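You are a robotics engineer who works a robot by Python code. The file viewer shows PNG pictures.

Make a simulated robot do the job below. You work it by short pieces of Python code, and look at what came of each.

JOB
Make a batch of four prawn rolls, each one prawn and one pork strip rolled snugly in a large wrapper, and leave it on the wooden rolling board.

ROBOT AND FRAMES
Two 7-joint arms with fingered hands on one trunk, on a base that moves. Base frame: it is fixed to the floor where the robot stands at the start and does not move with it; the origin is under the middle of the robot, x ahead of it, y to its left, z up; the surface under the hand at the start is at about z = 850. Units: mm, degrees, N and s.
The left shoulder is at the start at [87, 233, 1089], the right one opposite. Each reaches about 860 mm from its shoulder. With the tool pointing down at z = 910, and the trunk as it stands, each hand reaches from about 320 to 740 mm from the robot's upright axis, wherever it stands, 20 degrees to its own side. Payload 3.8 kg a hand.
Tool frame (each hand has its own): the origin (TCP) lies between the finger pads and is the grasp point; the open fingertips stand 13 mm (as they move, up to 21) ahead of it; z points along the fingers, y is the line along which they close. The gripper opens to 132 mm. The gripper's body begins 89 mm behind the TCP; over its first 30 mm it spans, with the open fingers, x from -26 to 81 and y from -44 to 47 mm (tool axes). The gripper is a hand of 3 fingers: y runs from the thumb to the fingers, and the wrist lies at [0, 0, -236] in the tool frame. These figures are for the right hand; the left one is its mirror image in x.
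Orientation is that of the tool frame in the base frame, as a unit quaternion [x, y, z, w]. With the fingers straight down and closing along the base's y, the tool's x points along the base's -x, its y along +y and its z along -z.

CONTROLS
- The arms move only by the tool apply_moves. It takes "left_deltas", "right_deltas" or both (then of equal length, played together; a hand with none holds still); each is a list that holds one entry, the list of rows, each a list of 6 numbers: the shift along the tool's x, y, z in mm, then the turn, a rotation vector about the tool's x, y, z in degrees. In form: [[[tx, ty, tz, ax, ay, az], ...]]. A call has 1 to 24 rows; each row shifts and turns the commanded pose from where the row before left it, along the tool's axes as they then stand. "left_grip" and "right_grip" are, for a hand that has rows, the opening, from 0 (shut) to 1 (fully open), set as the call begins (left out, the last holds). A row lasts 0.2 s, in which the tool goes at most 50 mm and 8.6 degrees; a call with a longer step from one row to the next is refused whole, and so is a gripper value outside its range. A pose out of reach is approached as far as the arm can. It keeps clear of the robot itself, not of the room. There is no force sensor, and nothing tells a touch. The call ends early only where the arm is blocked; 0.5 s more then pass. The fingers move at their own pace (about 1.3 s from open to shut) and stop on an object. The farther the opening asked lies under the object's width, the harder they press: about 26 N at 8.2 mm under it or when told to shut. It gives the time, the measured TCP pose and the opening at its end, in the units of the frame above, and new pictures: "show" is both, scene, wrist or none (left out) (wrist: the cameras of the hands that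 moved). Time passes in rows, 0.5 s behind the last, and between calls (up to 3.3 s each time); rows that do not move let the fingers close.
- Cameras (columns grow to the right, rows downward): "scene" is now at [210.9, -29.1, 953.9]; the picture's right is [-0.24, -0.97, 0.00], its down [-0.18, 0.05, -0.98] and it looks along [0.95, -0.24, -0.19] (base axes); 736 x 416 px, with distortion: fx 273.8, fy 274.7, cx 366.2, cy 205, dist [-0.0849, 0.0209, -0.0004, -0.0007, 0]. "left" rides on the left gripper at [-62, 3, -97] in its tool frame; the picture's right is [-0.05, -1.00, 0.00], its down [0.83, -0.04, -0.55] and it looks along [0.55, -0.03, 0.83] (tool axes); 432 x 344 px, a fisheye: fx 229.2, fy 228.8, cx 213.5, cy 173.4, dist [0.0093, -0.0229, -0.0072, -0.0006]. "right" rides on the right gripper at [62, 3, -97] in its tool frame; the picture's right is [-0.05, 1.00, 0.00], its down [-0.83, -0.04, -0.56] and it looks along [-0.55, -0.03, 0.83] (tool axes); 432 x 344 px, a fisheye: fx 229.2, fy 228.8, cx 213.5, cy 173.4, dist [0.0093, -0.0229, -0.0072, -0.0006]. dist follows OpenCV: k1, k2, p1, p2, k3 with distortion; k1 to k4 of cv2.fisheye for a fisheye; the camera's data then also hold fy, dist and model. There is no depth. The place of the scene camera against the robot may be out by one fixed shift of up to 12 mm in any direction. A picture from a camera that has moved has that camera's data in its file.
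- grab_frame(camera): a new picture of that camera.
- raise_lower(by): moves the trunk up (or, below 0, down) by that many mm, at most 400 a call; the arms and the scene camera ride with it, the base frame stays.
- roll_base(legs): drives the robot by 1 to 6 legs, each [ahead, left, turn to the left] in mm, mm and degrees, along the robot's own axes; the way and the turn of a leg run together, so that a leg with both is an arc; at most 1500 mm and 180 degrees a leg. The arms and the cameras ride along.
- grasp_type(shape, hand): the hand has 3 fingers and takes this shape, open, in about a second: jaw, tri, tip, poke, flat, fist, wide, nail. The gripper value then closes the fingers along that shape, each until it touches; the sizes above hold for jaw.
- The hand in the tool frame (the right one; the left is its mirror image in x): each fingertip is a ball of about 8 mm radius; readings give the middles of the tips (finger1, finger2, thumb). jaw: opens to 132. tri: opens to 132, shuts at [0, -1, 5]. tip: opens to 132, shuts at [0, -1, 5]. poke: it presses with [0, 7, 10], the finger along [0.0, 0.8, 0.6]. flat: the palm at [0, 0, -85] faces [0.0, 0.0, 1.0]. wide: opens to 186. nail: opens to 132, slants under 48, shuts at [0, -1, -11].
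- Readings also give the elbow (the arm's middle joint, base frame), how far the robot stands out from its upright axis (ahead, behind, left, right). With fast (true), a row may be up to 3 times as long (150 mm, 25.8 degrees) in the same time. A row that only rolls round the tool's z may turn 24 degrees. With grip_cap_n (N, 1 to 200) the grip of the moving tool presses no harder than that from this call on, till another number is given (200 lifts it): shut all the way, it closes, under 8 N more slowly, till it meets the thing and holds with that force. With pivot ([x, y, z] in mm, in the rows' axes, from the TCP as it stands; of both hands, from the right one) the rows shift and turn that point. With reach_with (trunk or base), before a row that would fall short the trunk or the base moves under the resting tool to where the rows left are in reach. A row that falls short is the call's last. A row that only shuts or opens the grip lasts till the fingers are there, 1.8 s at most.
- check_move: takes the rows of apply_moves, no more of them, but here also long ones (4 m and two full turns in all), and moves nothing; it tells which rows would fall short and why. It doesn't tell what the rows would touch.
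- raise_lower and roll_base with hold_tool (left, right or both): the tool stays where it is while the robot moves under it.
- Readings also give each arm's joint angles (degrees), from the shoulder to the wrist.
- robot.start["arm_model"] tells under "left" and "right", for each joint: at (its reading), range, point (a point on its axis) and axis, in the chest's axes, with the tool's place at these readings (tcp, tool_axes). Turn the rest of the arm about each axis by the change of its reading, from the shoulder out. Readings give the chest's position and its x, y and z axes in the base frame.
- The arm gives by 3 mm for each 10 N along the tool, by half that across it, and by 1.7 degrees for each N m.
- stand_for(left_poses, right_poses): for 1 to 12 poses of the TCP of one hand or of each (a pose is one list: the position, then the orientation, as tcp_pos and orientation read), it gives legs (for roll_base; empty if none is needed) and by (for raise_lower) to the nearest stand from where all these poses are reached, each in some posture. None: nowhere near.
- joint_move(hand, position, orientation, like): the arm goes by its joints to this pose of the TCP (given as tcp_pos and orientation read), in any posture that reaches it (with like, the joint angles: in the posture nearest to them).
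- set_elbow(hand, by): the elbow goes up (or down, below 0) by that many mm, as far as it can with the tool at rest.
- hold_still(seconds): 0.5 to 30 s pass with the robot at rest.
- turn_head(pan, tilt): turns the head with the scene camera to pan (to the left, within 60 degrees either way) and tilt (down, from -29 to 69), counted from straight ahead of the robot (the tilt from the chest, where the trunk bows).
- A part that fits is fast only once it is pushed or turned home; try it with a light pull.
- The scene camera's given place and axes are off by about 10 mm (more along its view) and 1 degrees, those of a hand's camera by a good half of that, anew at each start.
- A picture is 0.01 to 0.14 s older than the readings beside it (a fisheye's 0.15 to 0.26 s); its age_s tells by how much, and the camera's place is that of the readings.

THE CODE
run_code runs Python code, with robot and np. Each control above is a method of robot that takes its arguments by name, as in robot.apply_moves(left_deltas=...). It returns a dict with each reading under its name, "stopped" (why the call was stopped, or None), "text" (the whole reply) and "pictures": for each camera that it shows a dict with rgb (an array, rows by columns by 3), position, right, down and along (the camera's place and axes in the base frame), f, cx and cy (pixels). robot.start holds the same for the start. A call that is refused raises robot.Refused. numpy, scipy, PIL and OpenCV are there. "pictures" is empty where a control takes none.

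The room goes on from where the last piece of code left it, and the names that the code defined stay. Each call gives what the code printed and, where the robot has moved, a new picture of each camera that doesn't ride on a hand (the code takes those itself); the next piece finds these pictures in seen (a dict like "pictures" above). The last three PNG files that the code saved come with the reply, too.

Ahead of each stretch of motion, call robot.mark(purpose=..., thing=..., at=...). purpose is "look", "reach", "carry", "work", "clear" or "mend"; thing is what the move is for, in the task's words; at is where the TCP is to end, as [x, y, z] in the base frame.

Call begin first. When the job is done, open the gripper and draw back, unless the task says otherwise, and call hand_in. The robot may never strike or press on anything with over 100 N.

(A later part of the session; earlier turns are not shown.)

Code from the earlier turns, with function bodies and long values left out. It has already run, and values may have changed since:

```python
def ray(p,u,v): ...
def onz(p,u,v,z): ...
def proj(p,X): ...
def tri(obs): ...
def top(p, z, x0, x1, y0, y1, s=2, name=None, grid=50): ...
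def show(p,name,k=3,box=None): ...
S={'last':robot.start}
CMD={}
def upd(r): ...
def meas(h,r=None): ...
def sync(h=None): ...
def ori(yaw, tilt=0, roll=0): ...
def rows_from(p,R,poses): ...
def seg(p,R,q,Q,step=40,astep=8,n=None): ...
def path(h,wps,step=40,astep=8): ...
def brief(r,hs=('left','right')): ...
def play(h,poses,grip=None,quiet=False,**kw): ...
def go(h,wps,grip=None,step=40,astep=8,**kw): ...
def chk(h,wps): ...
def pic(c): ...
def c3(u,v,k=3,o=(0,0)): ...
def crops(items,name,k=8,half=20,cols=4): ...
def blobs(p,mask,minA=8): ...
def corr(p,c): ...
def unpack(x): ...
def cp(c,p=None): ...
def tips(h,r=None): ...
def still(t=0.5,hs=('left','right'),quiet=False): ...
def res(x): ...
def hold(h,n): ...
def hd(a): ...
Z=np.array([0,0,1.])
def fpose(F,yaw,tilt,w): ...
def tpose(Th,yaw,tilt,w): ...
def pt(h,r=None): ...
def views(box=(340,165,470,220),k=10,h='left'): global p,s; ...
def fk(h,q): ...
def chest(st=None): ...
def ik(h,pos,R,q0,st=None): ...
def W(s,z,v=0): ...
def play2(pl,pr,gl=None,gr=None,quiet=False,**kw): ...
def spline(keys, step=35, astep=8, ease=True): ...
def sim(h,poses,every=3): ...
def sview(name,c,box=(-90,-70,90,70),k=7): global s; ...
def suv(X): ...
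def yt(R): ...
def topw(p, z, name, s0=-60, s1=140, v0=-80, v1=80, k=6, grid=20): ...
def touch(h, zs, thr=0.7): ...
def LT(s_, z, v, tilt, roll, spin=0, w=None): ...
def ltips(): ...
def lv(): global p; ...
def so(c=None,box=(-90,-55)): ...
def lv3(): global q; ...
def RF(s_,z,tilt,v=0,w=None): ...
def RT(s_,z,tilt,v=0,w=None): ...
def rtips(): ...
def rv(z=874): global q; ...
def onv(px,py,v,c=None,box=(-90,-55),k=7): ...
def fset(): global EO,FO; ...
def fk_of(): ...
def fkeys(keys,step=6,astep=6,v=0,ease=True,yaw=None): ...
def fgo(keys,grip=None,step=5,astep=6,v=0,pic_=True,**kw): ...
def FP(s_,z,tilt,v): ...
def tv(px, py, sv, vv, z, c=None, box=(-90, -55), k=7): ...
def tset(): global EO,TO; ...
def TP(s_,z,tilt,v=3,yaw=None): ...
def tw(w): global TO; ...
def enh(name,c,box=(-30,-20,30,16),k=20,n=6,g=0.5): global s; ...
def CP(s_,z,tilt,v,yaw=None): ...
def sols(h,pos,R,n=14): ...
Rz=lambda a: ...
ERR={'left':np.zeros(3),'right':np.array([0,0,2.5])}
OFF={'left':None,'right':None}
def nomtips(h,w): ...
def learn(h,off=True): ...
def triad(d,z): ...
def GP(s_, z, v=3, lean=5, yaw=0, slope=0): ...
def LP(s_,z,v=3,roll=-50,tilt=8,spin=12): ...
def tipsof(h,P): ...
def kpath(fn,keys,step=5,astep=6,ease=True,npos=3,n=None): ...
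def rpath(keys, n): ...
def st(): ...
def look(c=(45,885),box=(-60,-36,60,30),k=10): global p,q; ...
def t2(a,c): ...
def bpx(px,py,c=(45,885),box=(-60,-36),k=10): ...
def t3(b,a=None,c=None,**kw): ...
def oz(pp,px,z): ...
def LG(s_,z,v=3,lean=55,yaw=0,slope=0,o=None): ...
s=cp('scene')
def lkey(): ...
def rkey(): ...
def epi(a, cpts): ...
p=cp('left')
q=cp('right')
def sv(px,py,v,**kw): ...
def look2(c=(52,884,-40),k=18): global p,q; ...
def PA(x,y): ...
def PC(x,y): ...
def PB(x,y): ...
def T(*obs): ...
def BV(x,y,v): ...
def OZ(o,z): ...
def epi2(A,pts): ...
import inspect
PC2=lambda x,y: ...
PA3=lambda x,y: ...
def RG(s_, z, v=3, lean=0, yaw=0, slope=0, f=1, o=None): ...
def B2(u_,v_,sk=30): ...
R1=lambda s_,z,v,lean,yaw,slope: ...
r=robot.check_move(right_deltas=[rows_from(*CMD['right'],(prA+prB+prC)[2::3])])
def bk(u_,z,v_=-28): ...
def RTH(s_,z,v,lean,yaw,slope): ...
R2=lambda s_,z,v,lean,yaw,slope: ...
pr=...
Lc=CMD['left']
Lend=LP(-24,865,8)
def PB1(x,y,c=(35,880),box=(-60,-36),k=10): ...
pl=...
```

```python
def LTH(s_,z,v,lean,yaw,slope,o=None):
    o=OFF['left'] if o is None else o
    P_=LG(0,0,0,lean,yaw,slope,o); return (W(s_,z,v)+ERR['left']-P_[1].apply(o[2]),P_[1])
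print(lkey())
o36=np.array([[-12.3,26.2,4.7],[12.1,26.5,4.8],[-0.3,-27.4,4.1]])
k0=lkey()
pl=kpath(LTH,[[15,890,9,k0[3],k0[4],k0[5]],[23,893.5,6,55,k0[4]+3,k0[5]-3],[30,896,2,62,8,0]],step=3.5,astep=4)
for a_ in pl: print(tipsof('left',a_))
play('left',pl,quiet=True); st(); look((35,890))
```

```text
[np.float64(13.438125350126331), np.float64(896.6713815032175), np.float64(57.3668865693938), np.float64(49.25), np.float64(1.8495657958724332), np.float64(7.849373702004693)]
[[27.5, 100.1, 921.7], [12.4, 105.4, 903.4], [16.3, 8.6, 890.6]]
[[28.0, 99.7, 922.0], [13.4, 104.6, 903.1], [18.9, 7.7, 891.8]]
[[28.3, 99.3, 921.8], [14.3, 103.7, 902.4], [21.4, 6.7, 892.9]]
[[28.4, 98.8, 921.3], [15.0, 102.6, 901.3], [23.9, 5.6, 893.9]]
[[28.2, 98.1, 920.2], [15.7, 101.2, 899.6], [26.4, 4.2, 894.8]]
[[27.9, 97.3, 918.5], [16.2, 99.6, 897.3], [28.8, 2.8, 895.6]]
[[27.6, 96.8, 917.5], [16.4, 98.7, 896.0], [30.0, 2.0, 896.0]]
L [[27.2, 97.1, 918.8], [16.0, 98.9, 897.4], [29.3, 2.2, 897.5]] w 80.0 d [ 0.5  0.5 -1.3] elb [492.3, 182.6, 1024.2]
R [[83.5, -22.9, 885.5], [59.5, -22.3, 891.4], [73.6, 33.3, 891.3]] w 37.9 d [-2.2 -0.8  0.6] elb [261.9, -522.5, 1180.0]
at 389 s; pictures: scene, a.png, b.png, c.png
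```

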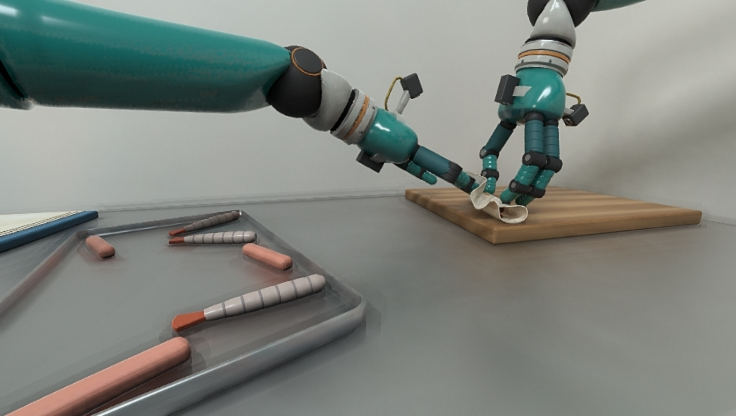

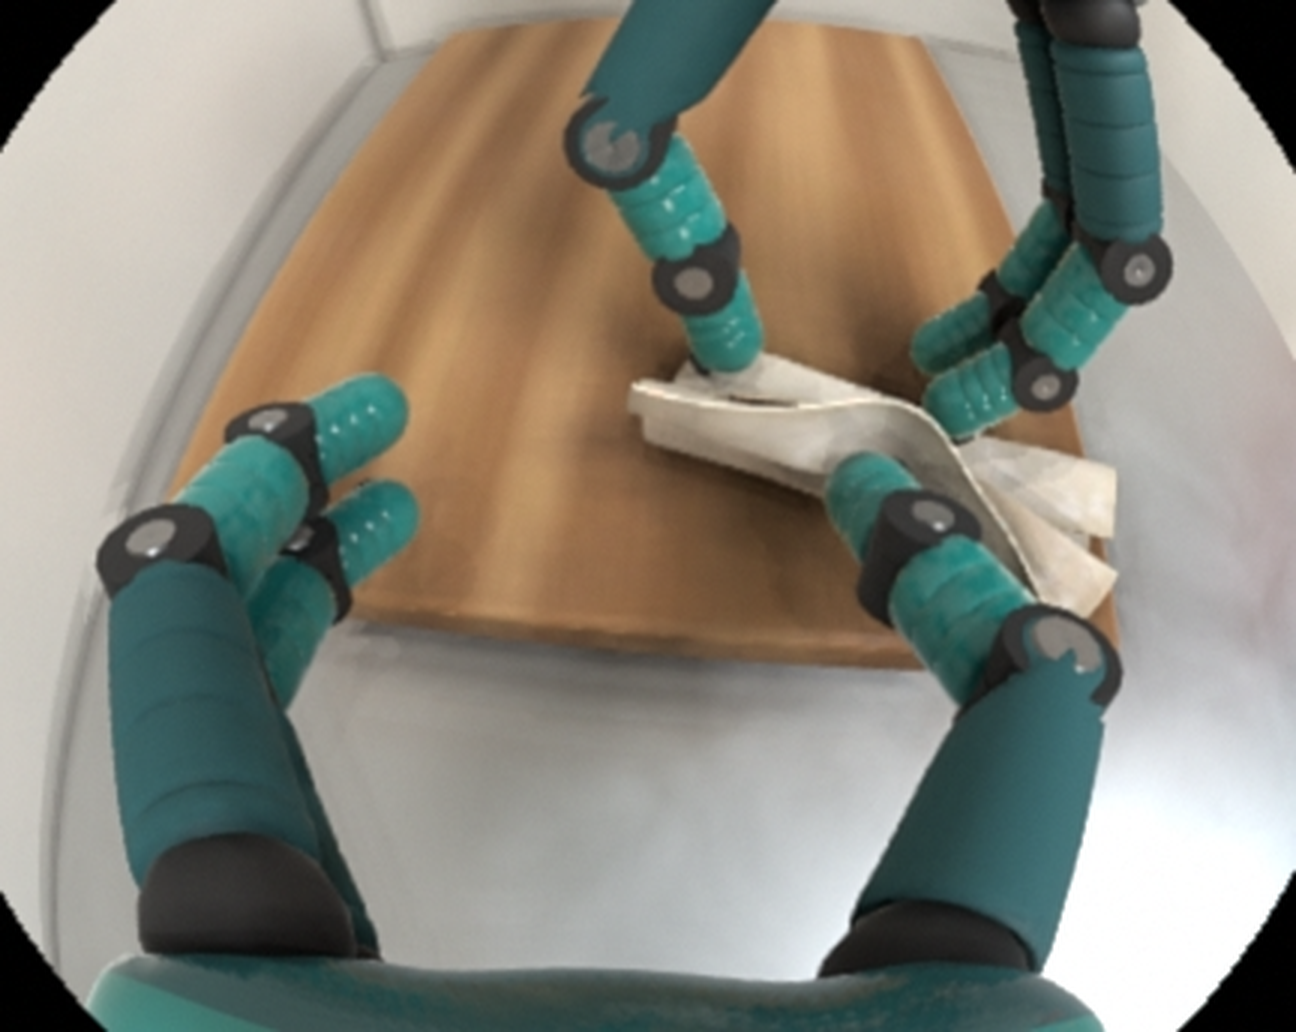

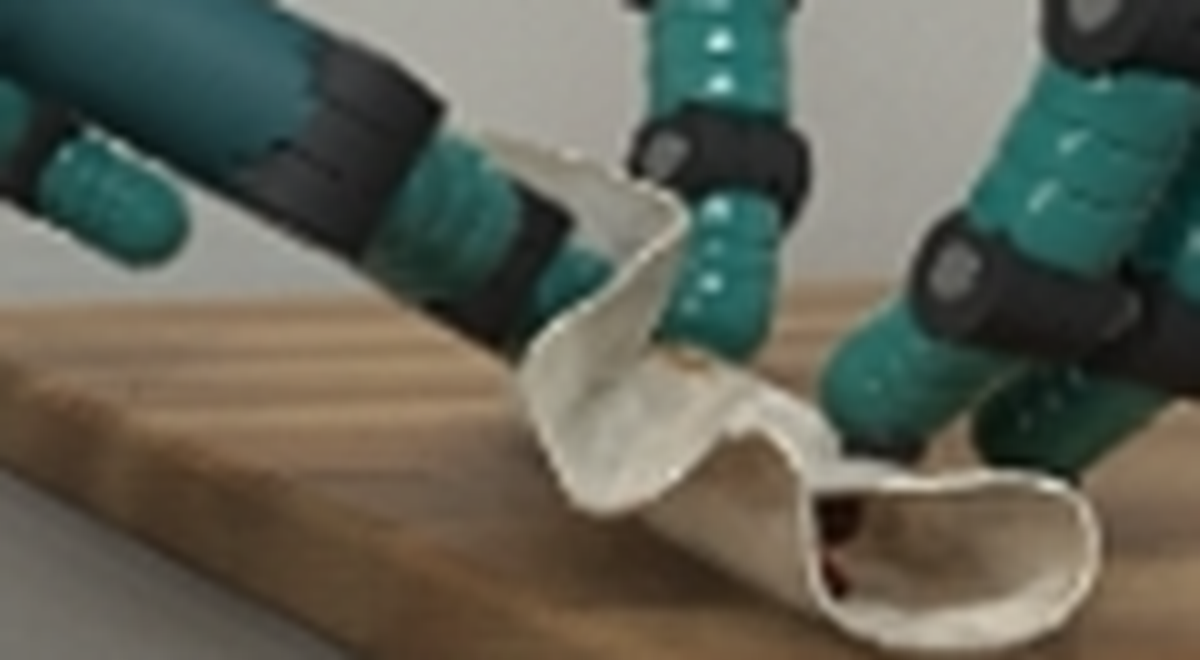

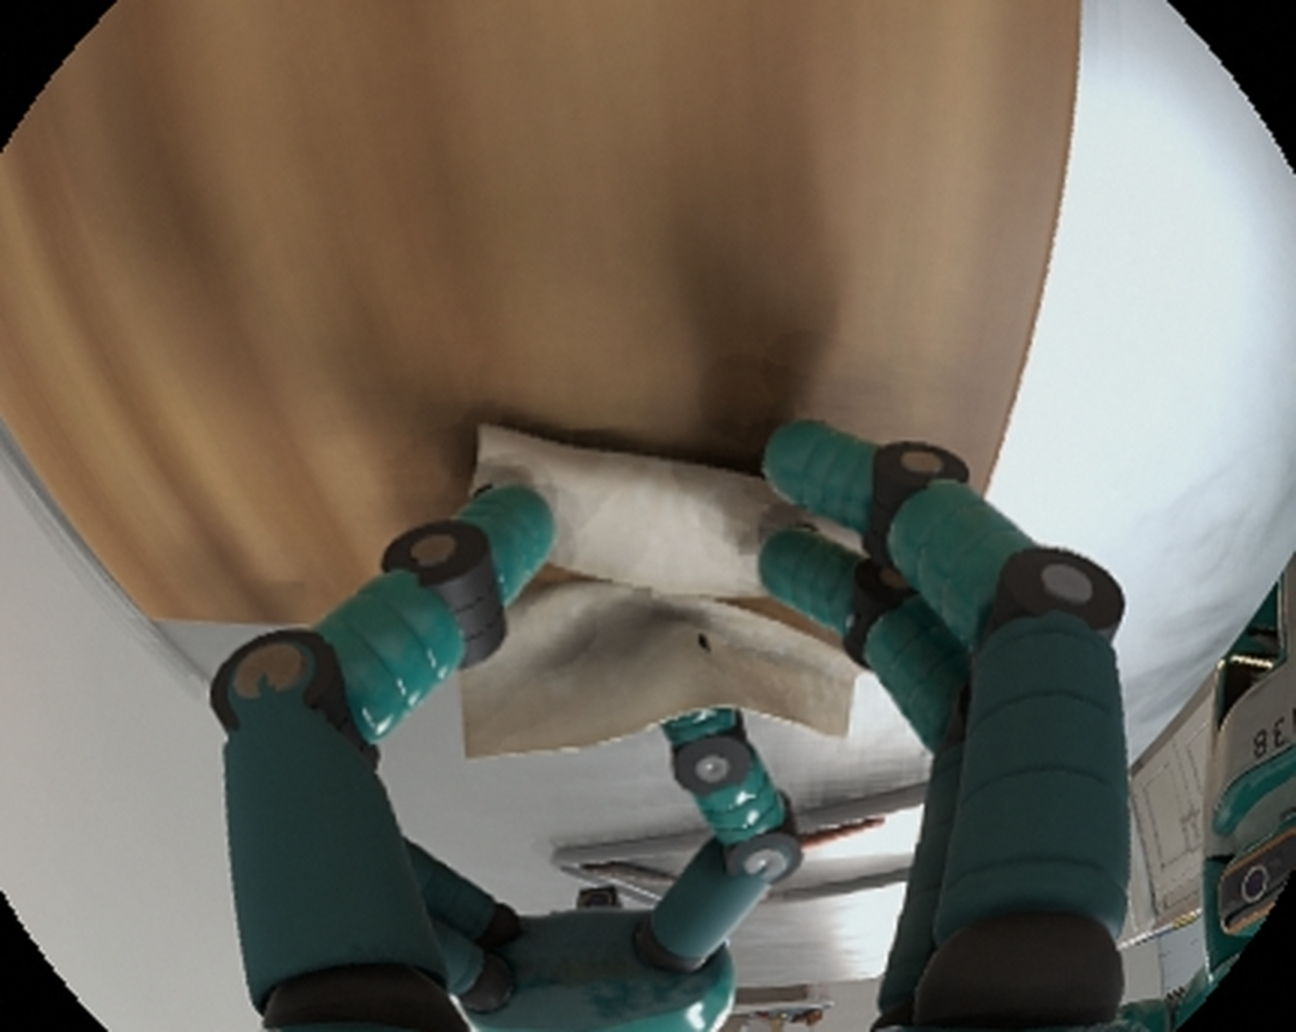

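```python
PC3=lambda x,y:(q,(x+.5)/3-.5,(y+.5)/3-.5)
c_=(35,890)
print('far corner',T(PA3(634,383),PC3(468,757)),T(PA3(634,383),PC3(468,757),PB1(485,132,c_)))
print('near corner',T(PC3(846,736),PB1(525,365,c_)))
print('edge apex',T(PA3(915,405),PB1(682,208,c_)))
print('near crease',T(PA3(1115,574),PB1(745,430,c_)))
print('flap near corner',T(PA3(1114,537),PB1(815,495,c_)),'loop near',T(PA3(1115,472),PB1(1060,485,c_)))
show(p,'a.png',7,(195,100,385,220))
```

```text
far corner (array([ 32.8,  48.5, 919.5]), np.float64(0.8)) (array([ 37.8,  46.8, 917.5]), np.float64(4.8))
near corner (array([ -3.4, -40.6, 898.1]), np.float64(0.3))
edge apex (array([ 41.1,  -2.7, 910.2]), np.float64(0.1))
near crease (array([ 16.5, -52.4, 893.1]), np.float64(0.6))
flap near corner (array([ 25.8, -55.9, 887.9]), np.float64(3.1)) loop near (array([ 47.2, -63.7, 887.8]), np.float64(0.0))
at 389 s; pictures: a.png
```

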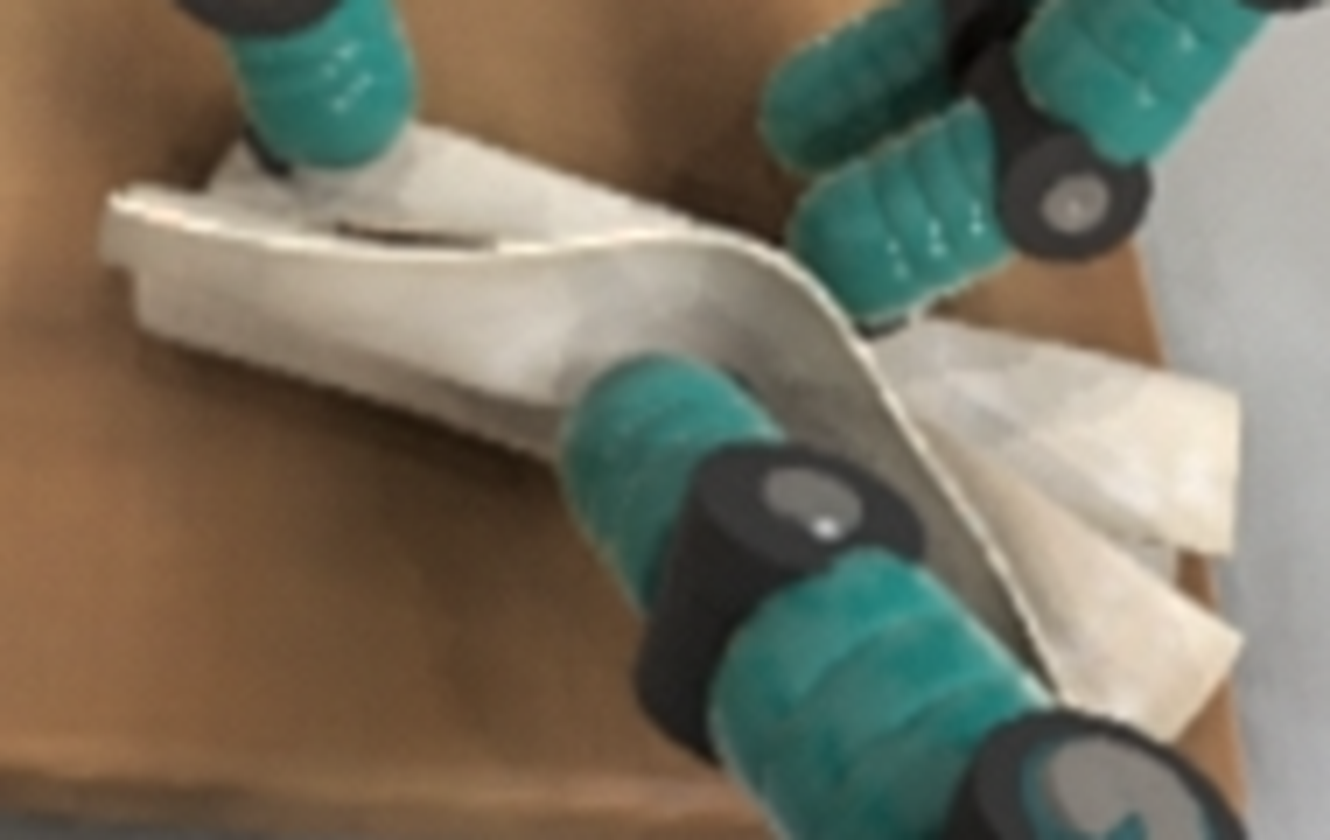

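```python
print('loop rear',[OZ(PC3(*a_),878) for a_ in [(480,425),(620,455),(760,483)]])
learn('left')
o40=np.array([[-12.3,28.0,4.7],[12.1,28.4,4.8],[-0.3,-29.2,4.1]])
Lc=CMD['left']; OFF['left']=o40
keys=[Lc,LTH(24,894,-6,64,17,0),LTH(21,889,-20,66,15,0),LTH(22,885,-22,68,0,0),LTH(23,883.5,-22,68,-14,0)]
pl=rpath(keys,13)
for a_ in pl: print(tipsof('left',a_))
print(np.round([np.linalg.norm(pl[i+1][0]-pl[i][0]) for i in range(12)],1))
```

```text
loop rear [array([ 89. ,  37.5, 878. ]), array([ 79.9,  11.9, 878. ]), array([ 71.3, -14.9, 878. ])]
[[25.8, 69.9, 917.1], [14.0, 71.8, 895.8], [26.7, 14.4, 899.0]]
[[21.1, 56.0, 916.1], [9.3, 58.1, 894.9], [24.8, 1.2, 896.1]]
[[17.9, 43.2, 913.9], [6.2, 45.5, 892.6], [22.9, -11.0, 892.6]]
[[16.9, 34.1, 910.5], [5.9, 36.9, 888.9], [20.9, -20.1, 888.9]]
[[19.1, 33.1, 909.2], [8.6, 36.6, 887.5], [20.3, -21.2, 887.5]]
[[22.3, 32.6, 908.3], [12.2, 36.7, 886.5], [20.5, -21.7, 886.5]]
[[26.0, 32.2, 907.6], [16.3, 36.9, 885.7], [21.2, -21.8, 885.8]]
[[29.6, 31.7, 907.2], [20.5, 37.0, 885.2], [21.8, -21.9, 885.2]]
[[32.9, 30.9, 906.7], [24.2, 36.8, 884.7], [22.1, -22.1, 884.7]]
[[36.3, 30.1, 906.2], [27.9, 36.4, 884.2], [22.3, -22.2, 884.2]]
[[39.7, 29.1, 905.8], [31.6, 36.0, 883.8], [22.5, -22.2, 883.8]]
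[[43.1, 28.1, 905.5], [35.4, 35.5, 883.6], [22.8, -22.1, 883.6]]
[[44.8, 27.6, 905.5], [37.3, 35.2, 883.5], [23.0, -22.0, 883.5]]
[14.3 13.1  9.8  1.8  2.1  2.4  2.3  2.   2.   2.   2.   1. ]
at 389 s; pictures: none, as the robot has not moved
```

```python
play2(pl,[],gl=40/132,quiet=True); st(); print(S['last']['left_fingertips']); look((45,890))
```

```text
L [[40.6, 16.6, 903.2], [34.4, 25.1, 881.6], [24.4, -15.6, 884.2]] w 22.7 d [ 2.6 -1.  -1.3] elb [474.4, 141.9, 980.6]
R [[83.7, -22.9, 885.2], [59.9, -22.5, 891.4], [73.8, 33.3, 891.0]] w 38.8 d [-2.2 -0.6  0.9] elb [261.9, -522.5, 1180.0]
[[-11.8, 18.5, 4.7], [12.1, 20.3, 5.5], [0.8, -20.2, 4.3]]
at 393 s; pictures: scene, a.png, b.png, c.png
```

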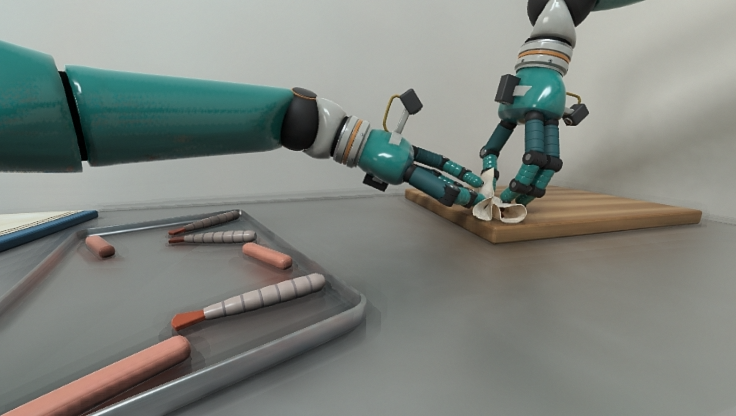

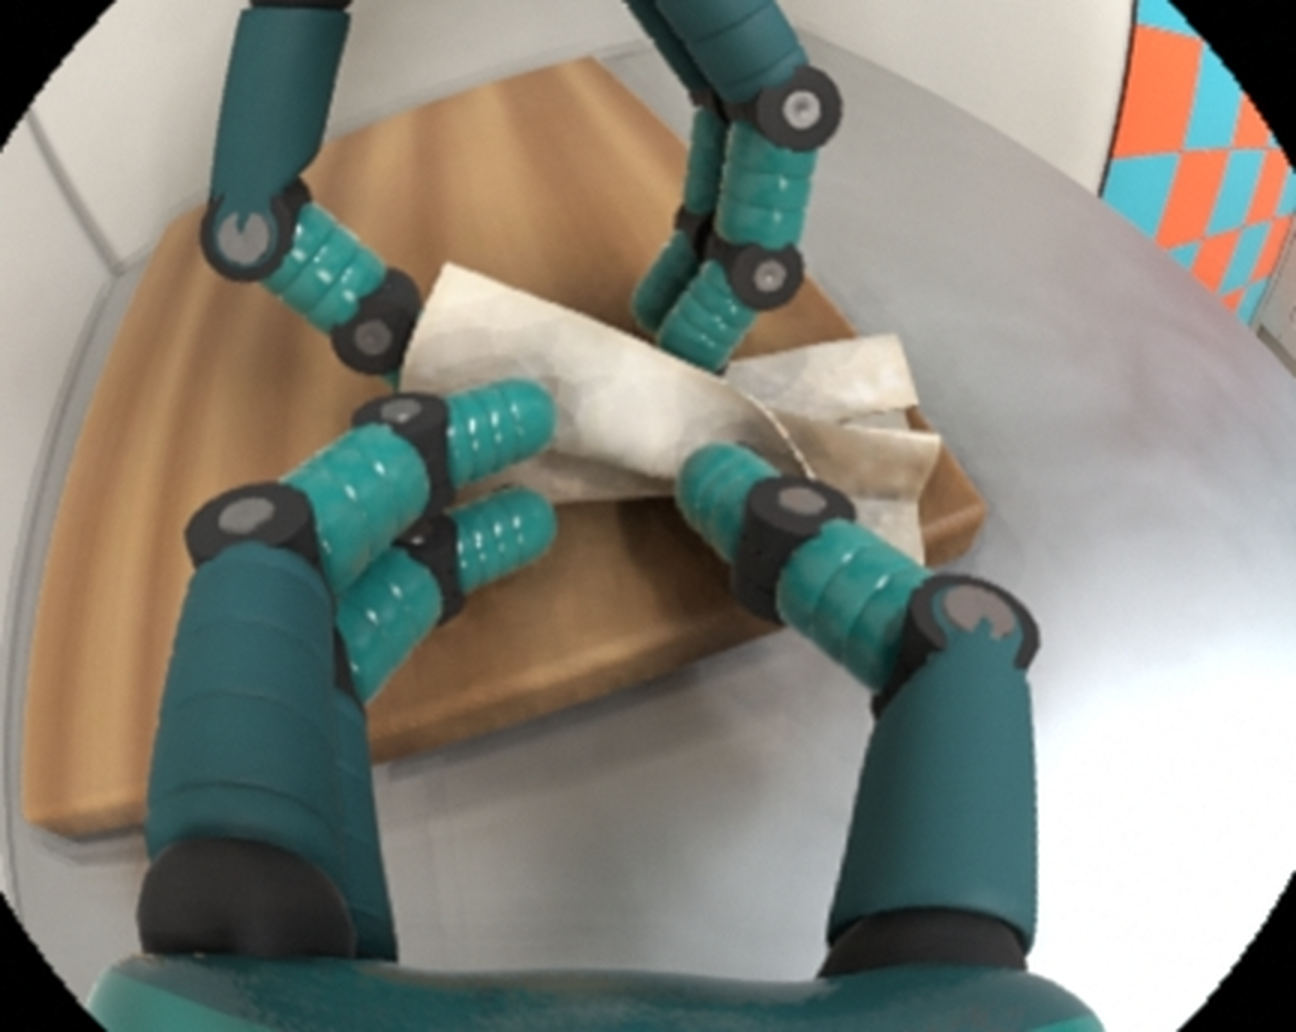

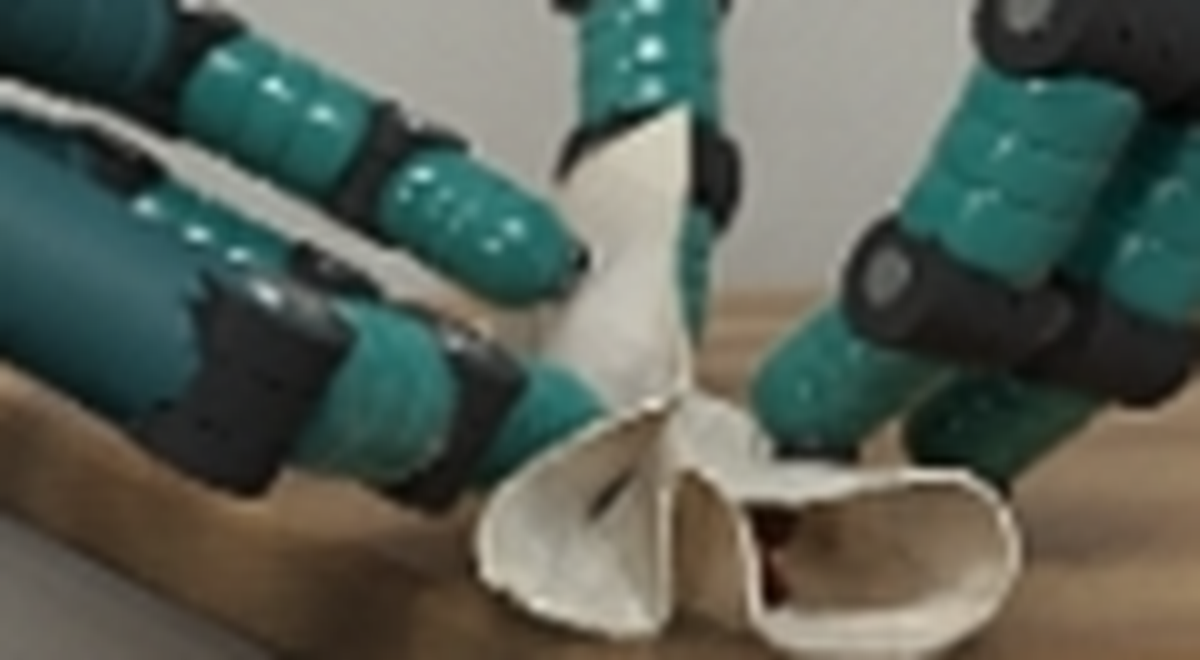

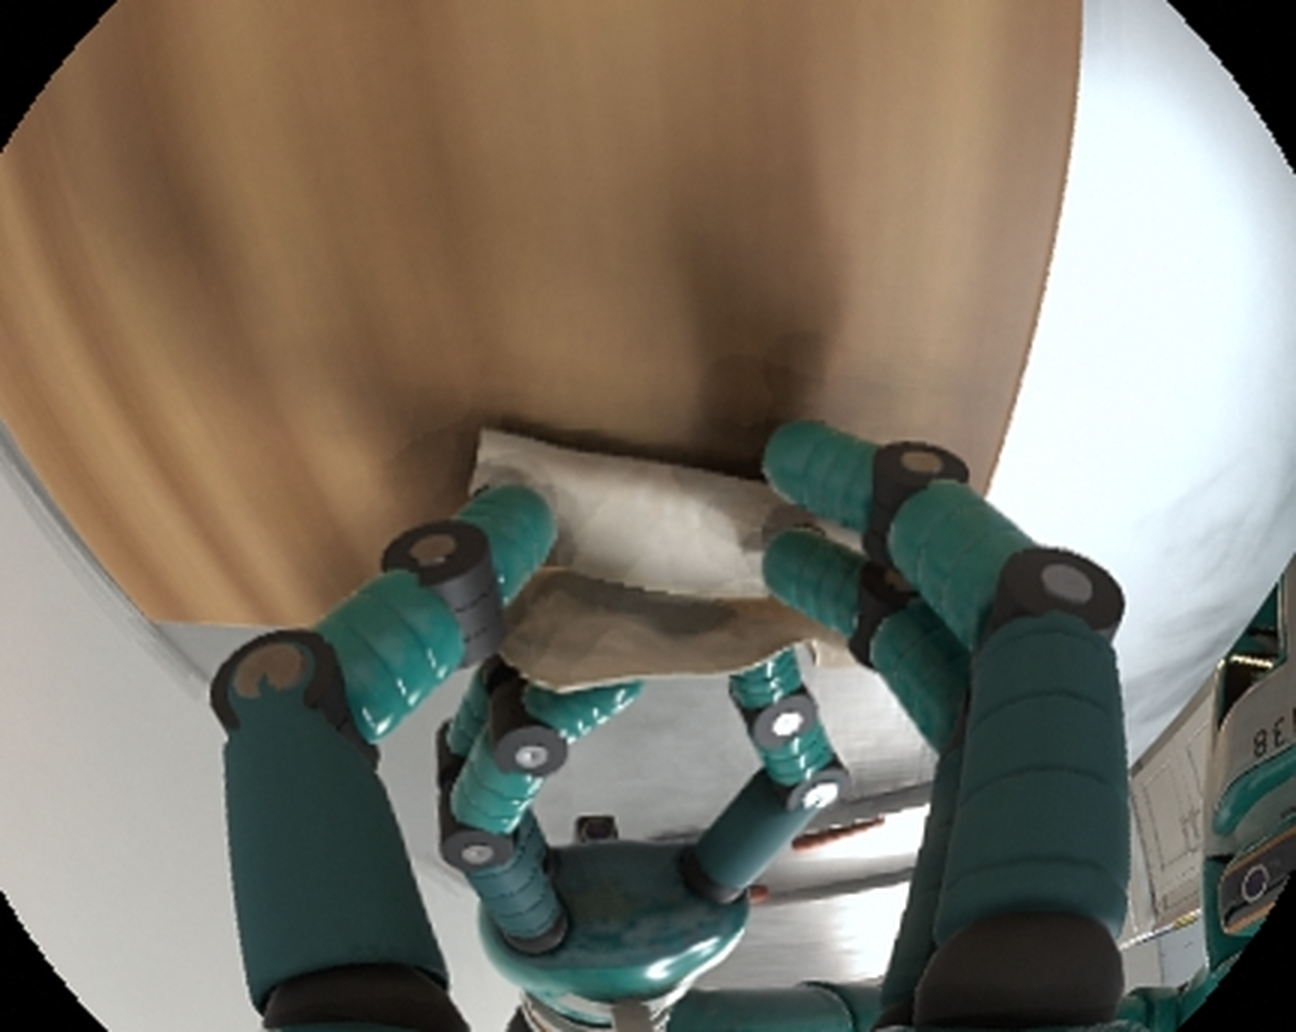

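```python
r=robot.grab_frame('left'); print(r['text'][:1500])
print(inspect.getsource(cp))
look2((35,884,-25),18)
show(p,'a.png',7,(130,80,330,200))
```

```text
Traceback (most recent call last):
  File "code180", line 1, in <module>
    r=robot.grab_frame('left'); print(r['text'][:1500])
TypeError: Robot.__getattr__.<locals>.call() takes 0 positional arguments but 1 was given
at 393 s; pictures: none, as the robot has not moved
```

```python
r=robot.grab_frame(camera='left'); print(r['text'][:1500])
look2((35,884,-25),18)
show(p,'a.png',7,(130,80,330,200))
```

```text
taken
at 395 s; pictures: b.png, c.png, a.png
```

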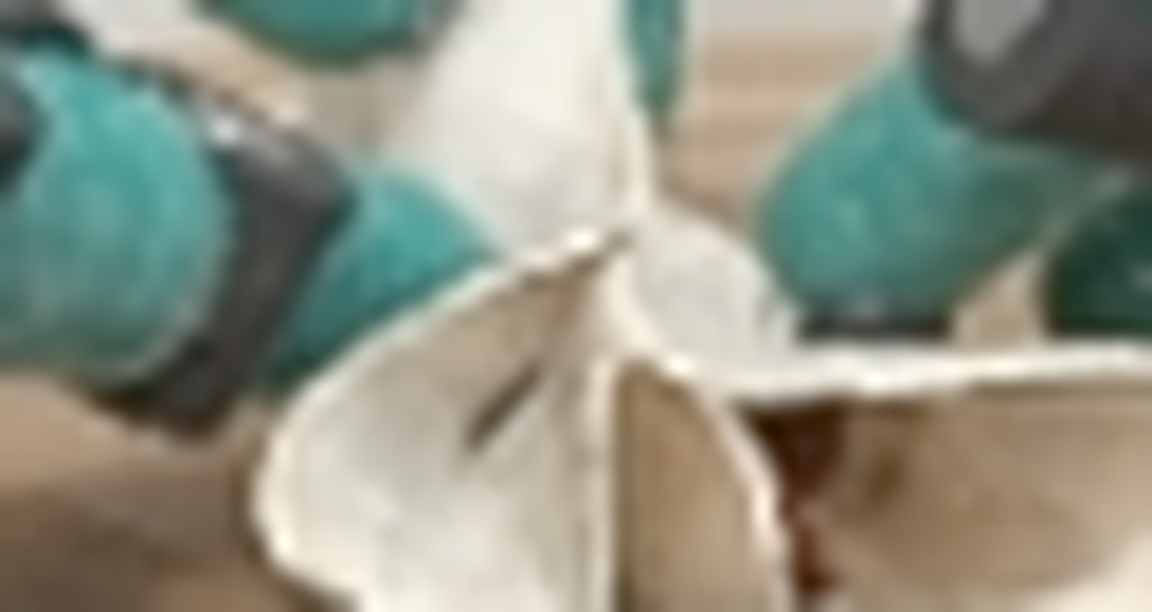

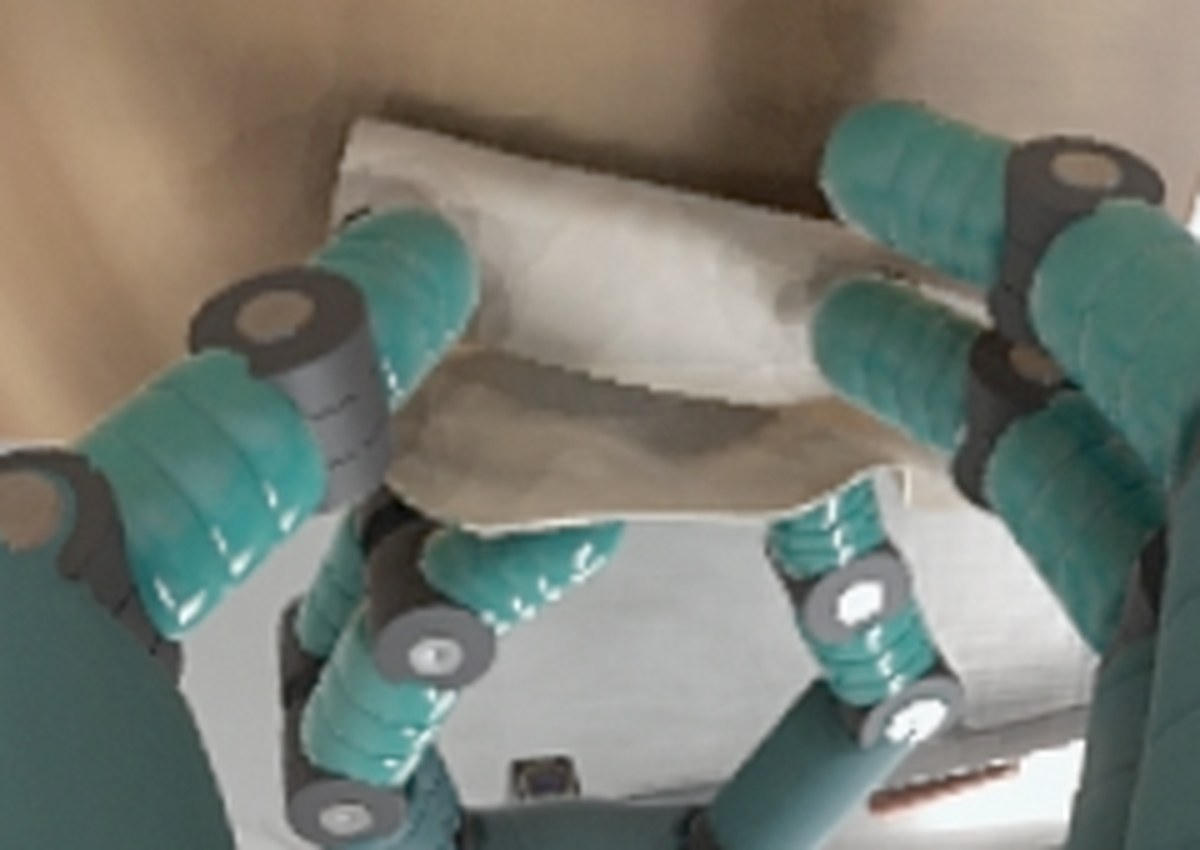

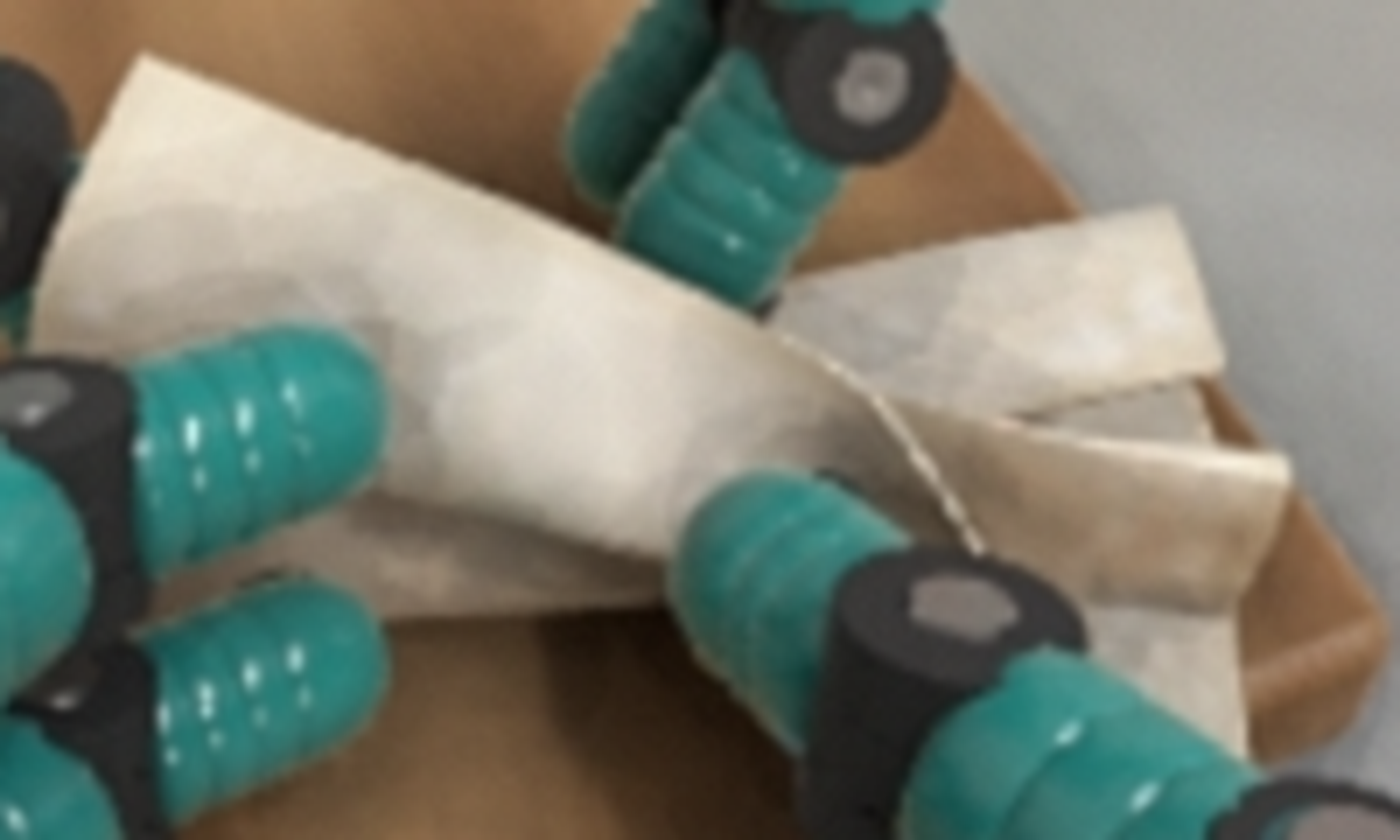

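```python
learn('left'); k0=lkey(); print(k0,OFF['left'])
T0=np.array(tipsof('left',CMD['left']))[2]
pl=kpath(LTH,[[T0[0],T0[2],T0[1],k0[3],k0[4],k0[5]],[28,890.5,-19,64,-11,-11],[39,891.5,-22,62,-13,-12.5]],step=3,astep=3)
for a_ in pl: print(tipsof('left',a_))
Rc=CMD['right']; pr=rpath([Rc,(Rc[0]+4.2*Z,Rc[1])],3)
print(len(pl))
```

```text
[np.float64(29.393047790762637), np.float64(882.9116404341107), np.float64(4.759509245835416), np.float64(67.25), np.float64(-13.559752479031108), np.float64(-3.54256606149156)] [[-11.8  18.5   4.7]
 [ 12.1  20.3   5.5]
 [  0.8 -20.2   4.3]]
[[40.8, 16.7, 903.4], [34.2, 24.7, 881.8], [24.8, -16.1, 885.4]]
[[41.4, 16.6, 904.0], [34.3, 23.5, 882.1], [25.7, -17.3, 887.8]]
[[42.7, 16.3, 904.4], [35.1, 22.2, 882.4], [27.1, -18.4, 889.9]]
[[45.3, 15.3, 904.4], [37.3, 20.8, 882.5], [29.4, -19.7, 890.8]]
[[48.3, 14.3, 904.3], [40.1, 19.7, 882.4], [32.1, -20.6, 891.2]]
[[51.5, 13.5, 904.3], [43.2, 18.9, 882.4], [34.8, -21.3, 891.4]]
[[54.8, 12.8, 904.2], [46.5, 18.3, 882.4], [37.6, -21.8, 891.5]]
[[56.5, 12.5, 904.2], [48.2, 18.0, 882.4], [39.0, -22.0, 891.5]]
8
at 395 s; pictures: none, as the robot has not moved
```

```python
play2(pl,pr,quiet=True); st(); look((50,890))
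```

```text
L [[58.8, 14.5, 903.9], [50.5, 20.0, 882.1], [41.6, -19.0, 892.0]] w 22.2 d [ 1.1  1.6 -1. ] elb [468.6, 110.7, 1000.7]
R [[85.3, -23.3, 888.1], [61.2, -23.8, 892.7], [75.3, 32.8, 893.8]] w 37.7 d [-1.5  0.8  2.3] elb [256.8, -521.6, 1180.0]
at 397 s; pictures: scene, a.png, b.png, c.png
```

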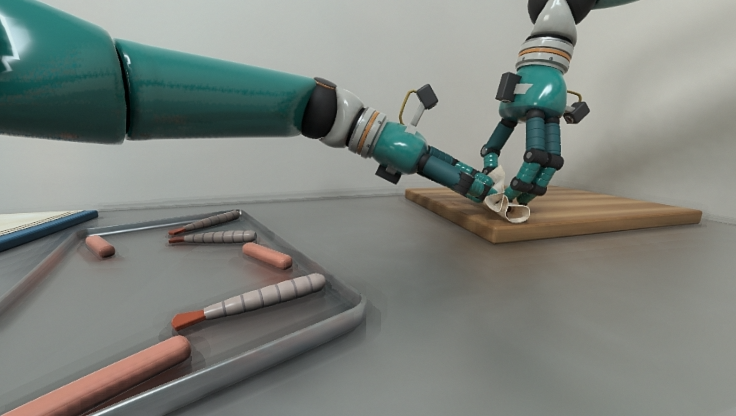

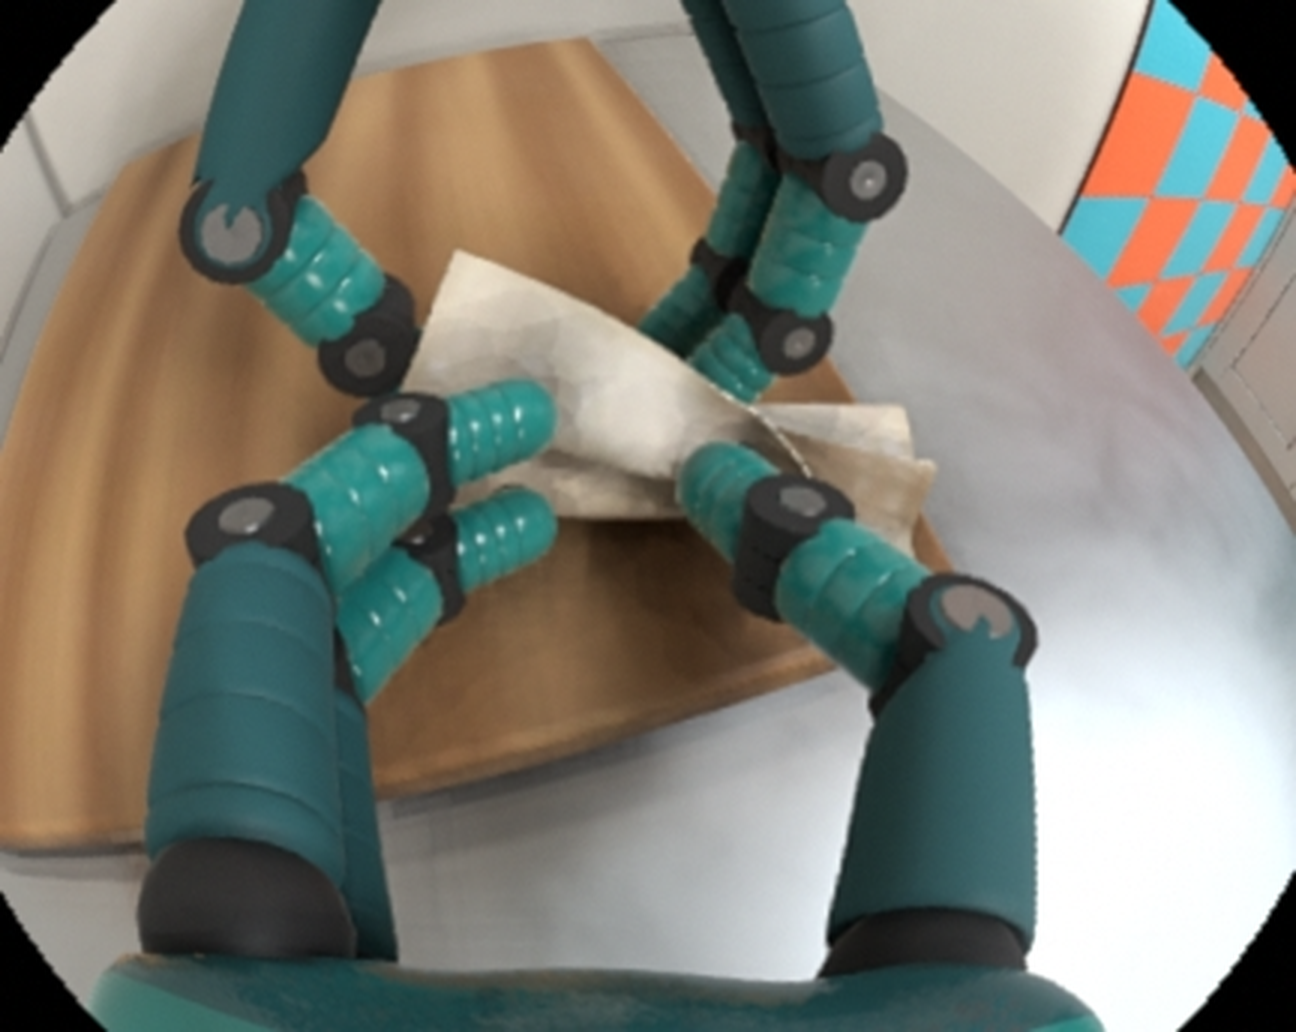

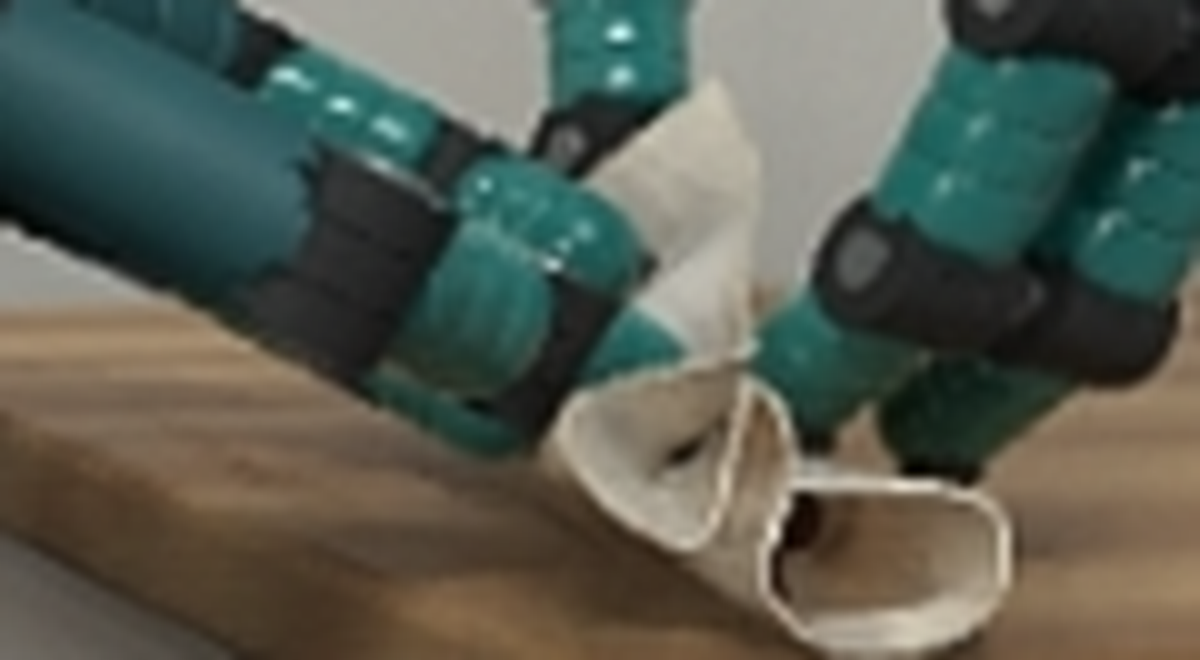

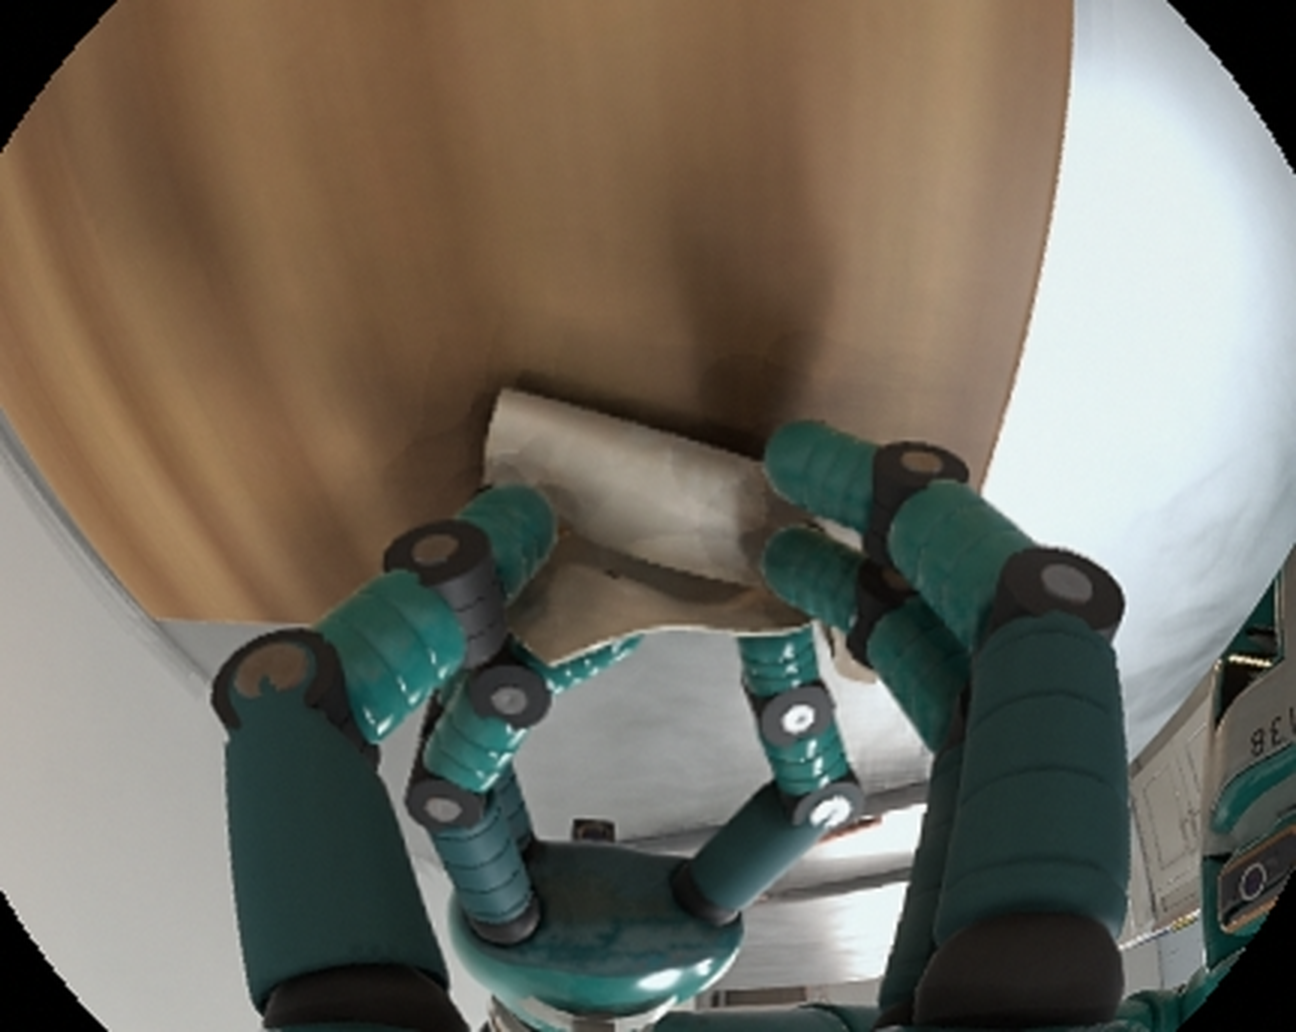

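```python
print('loop rear',[OZ(PC3(*a_),876) for a_ in [(505,390),(640,425),(765,462)]])
for z in (883,886,889): print('flap edge',z,[OZ(PC3(*a_),z) for a_ in [(580,535),(660,567),(740,586)]])
print('wall foot',[OZ(PA3(*a_),872) for a_ in [(560,517),(670,520)]])
look2((48,884,-45),18)
```

```text
loop rear [array([ 95.2,  30.7, 876. ]), array([ 85.3,   6.4, 876. ]), array([ 75.1, -17.6, 876. ])]
flap edge 883 [array([ 62.8,  20.4, 883. ]), array([ 51.9,   4.6, 883. ]), array([ 44.6, -12.9, 883. ])]
flap edge 886 [array([ 66. ,  19.6, 886. ]), array([ 55.5,   4.3, 886. ]), array([ 48.4, -12.6, 886. ])]
flap edge 889 [array([ 69.3,  18.9, 889. ]), array([ 59.1,   4. , 889. ]), array([ 52.3, -12.3, 889. ])]
wall foot [array([ 53. ,  12.1, 872. ]), array([ 45.7,  -9.8, 872. ])]
at 397 s; pictures: b.png, c.png, a.png
```

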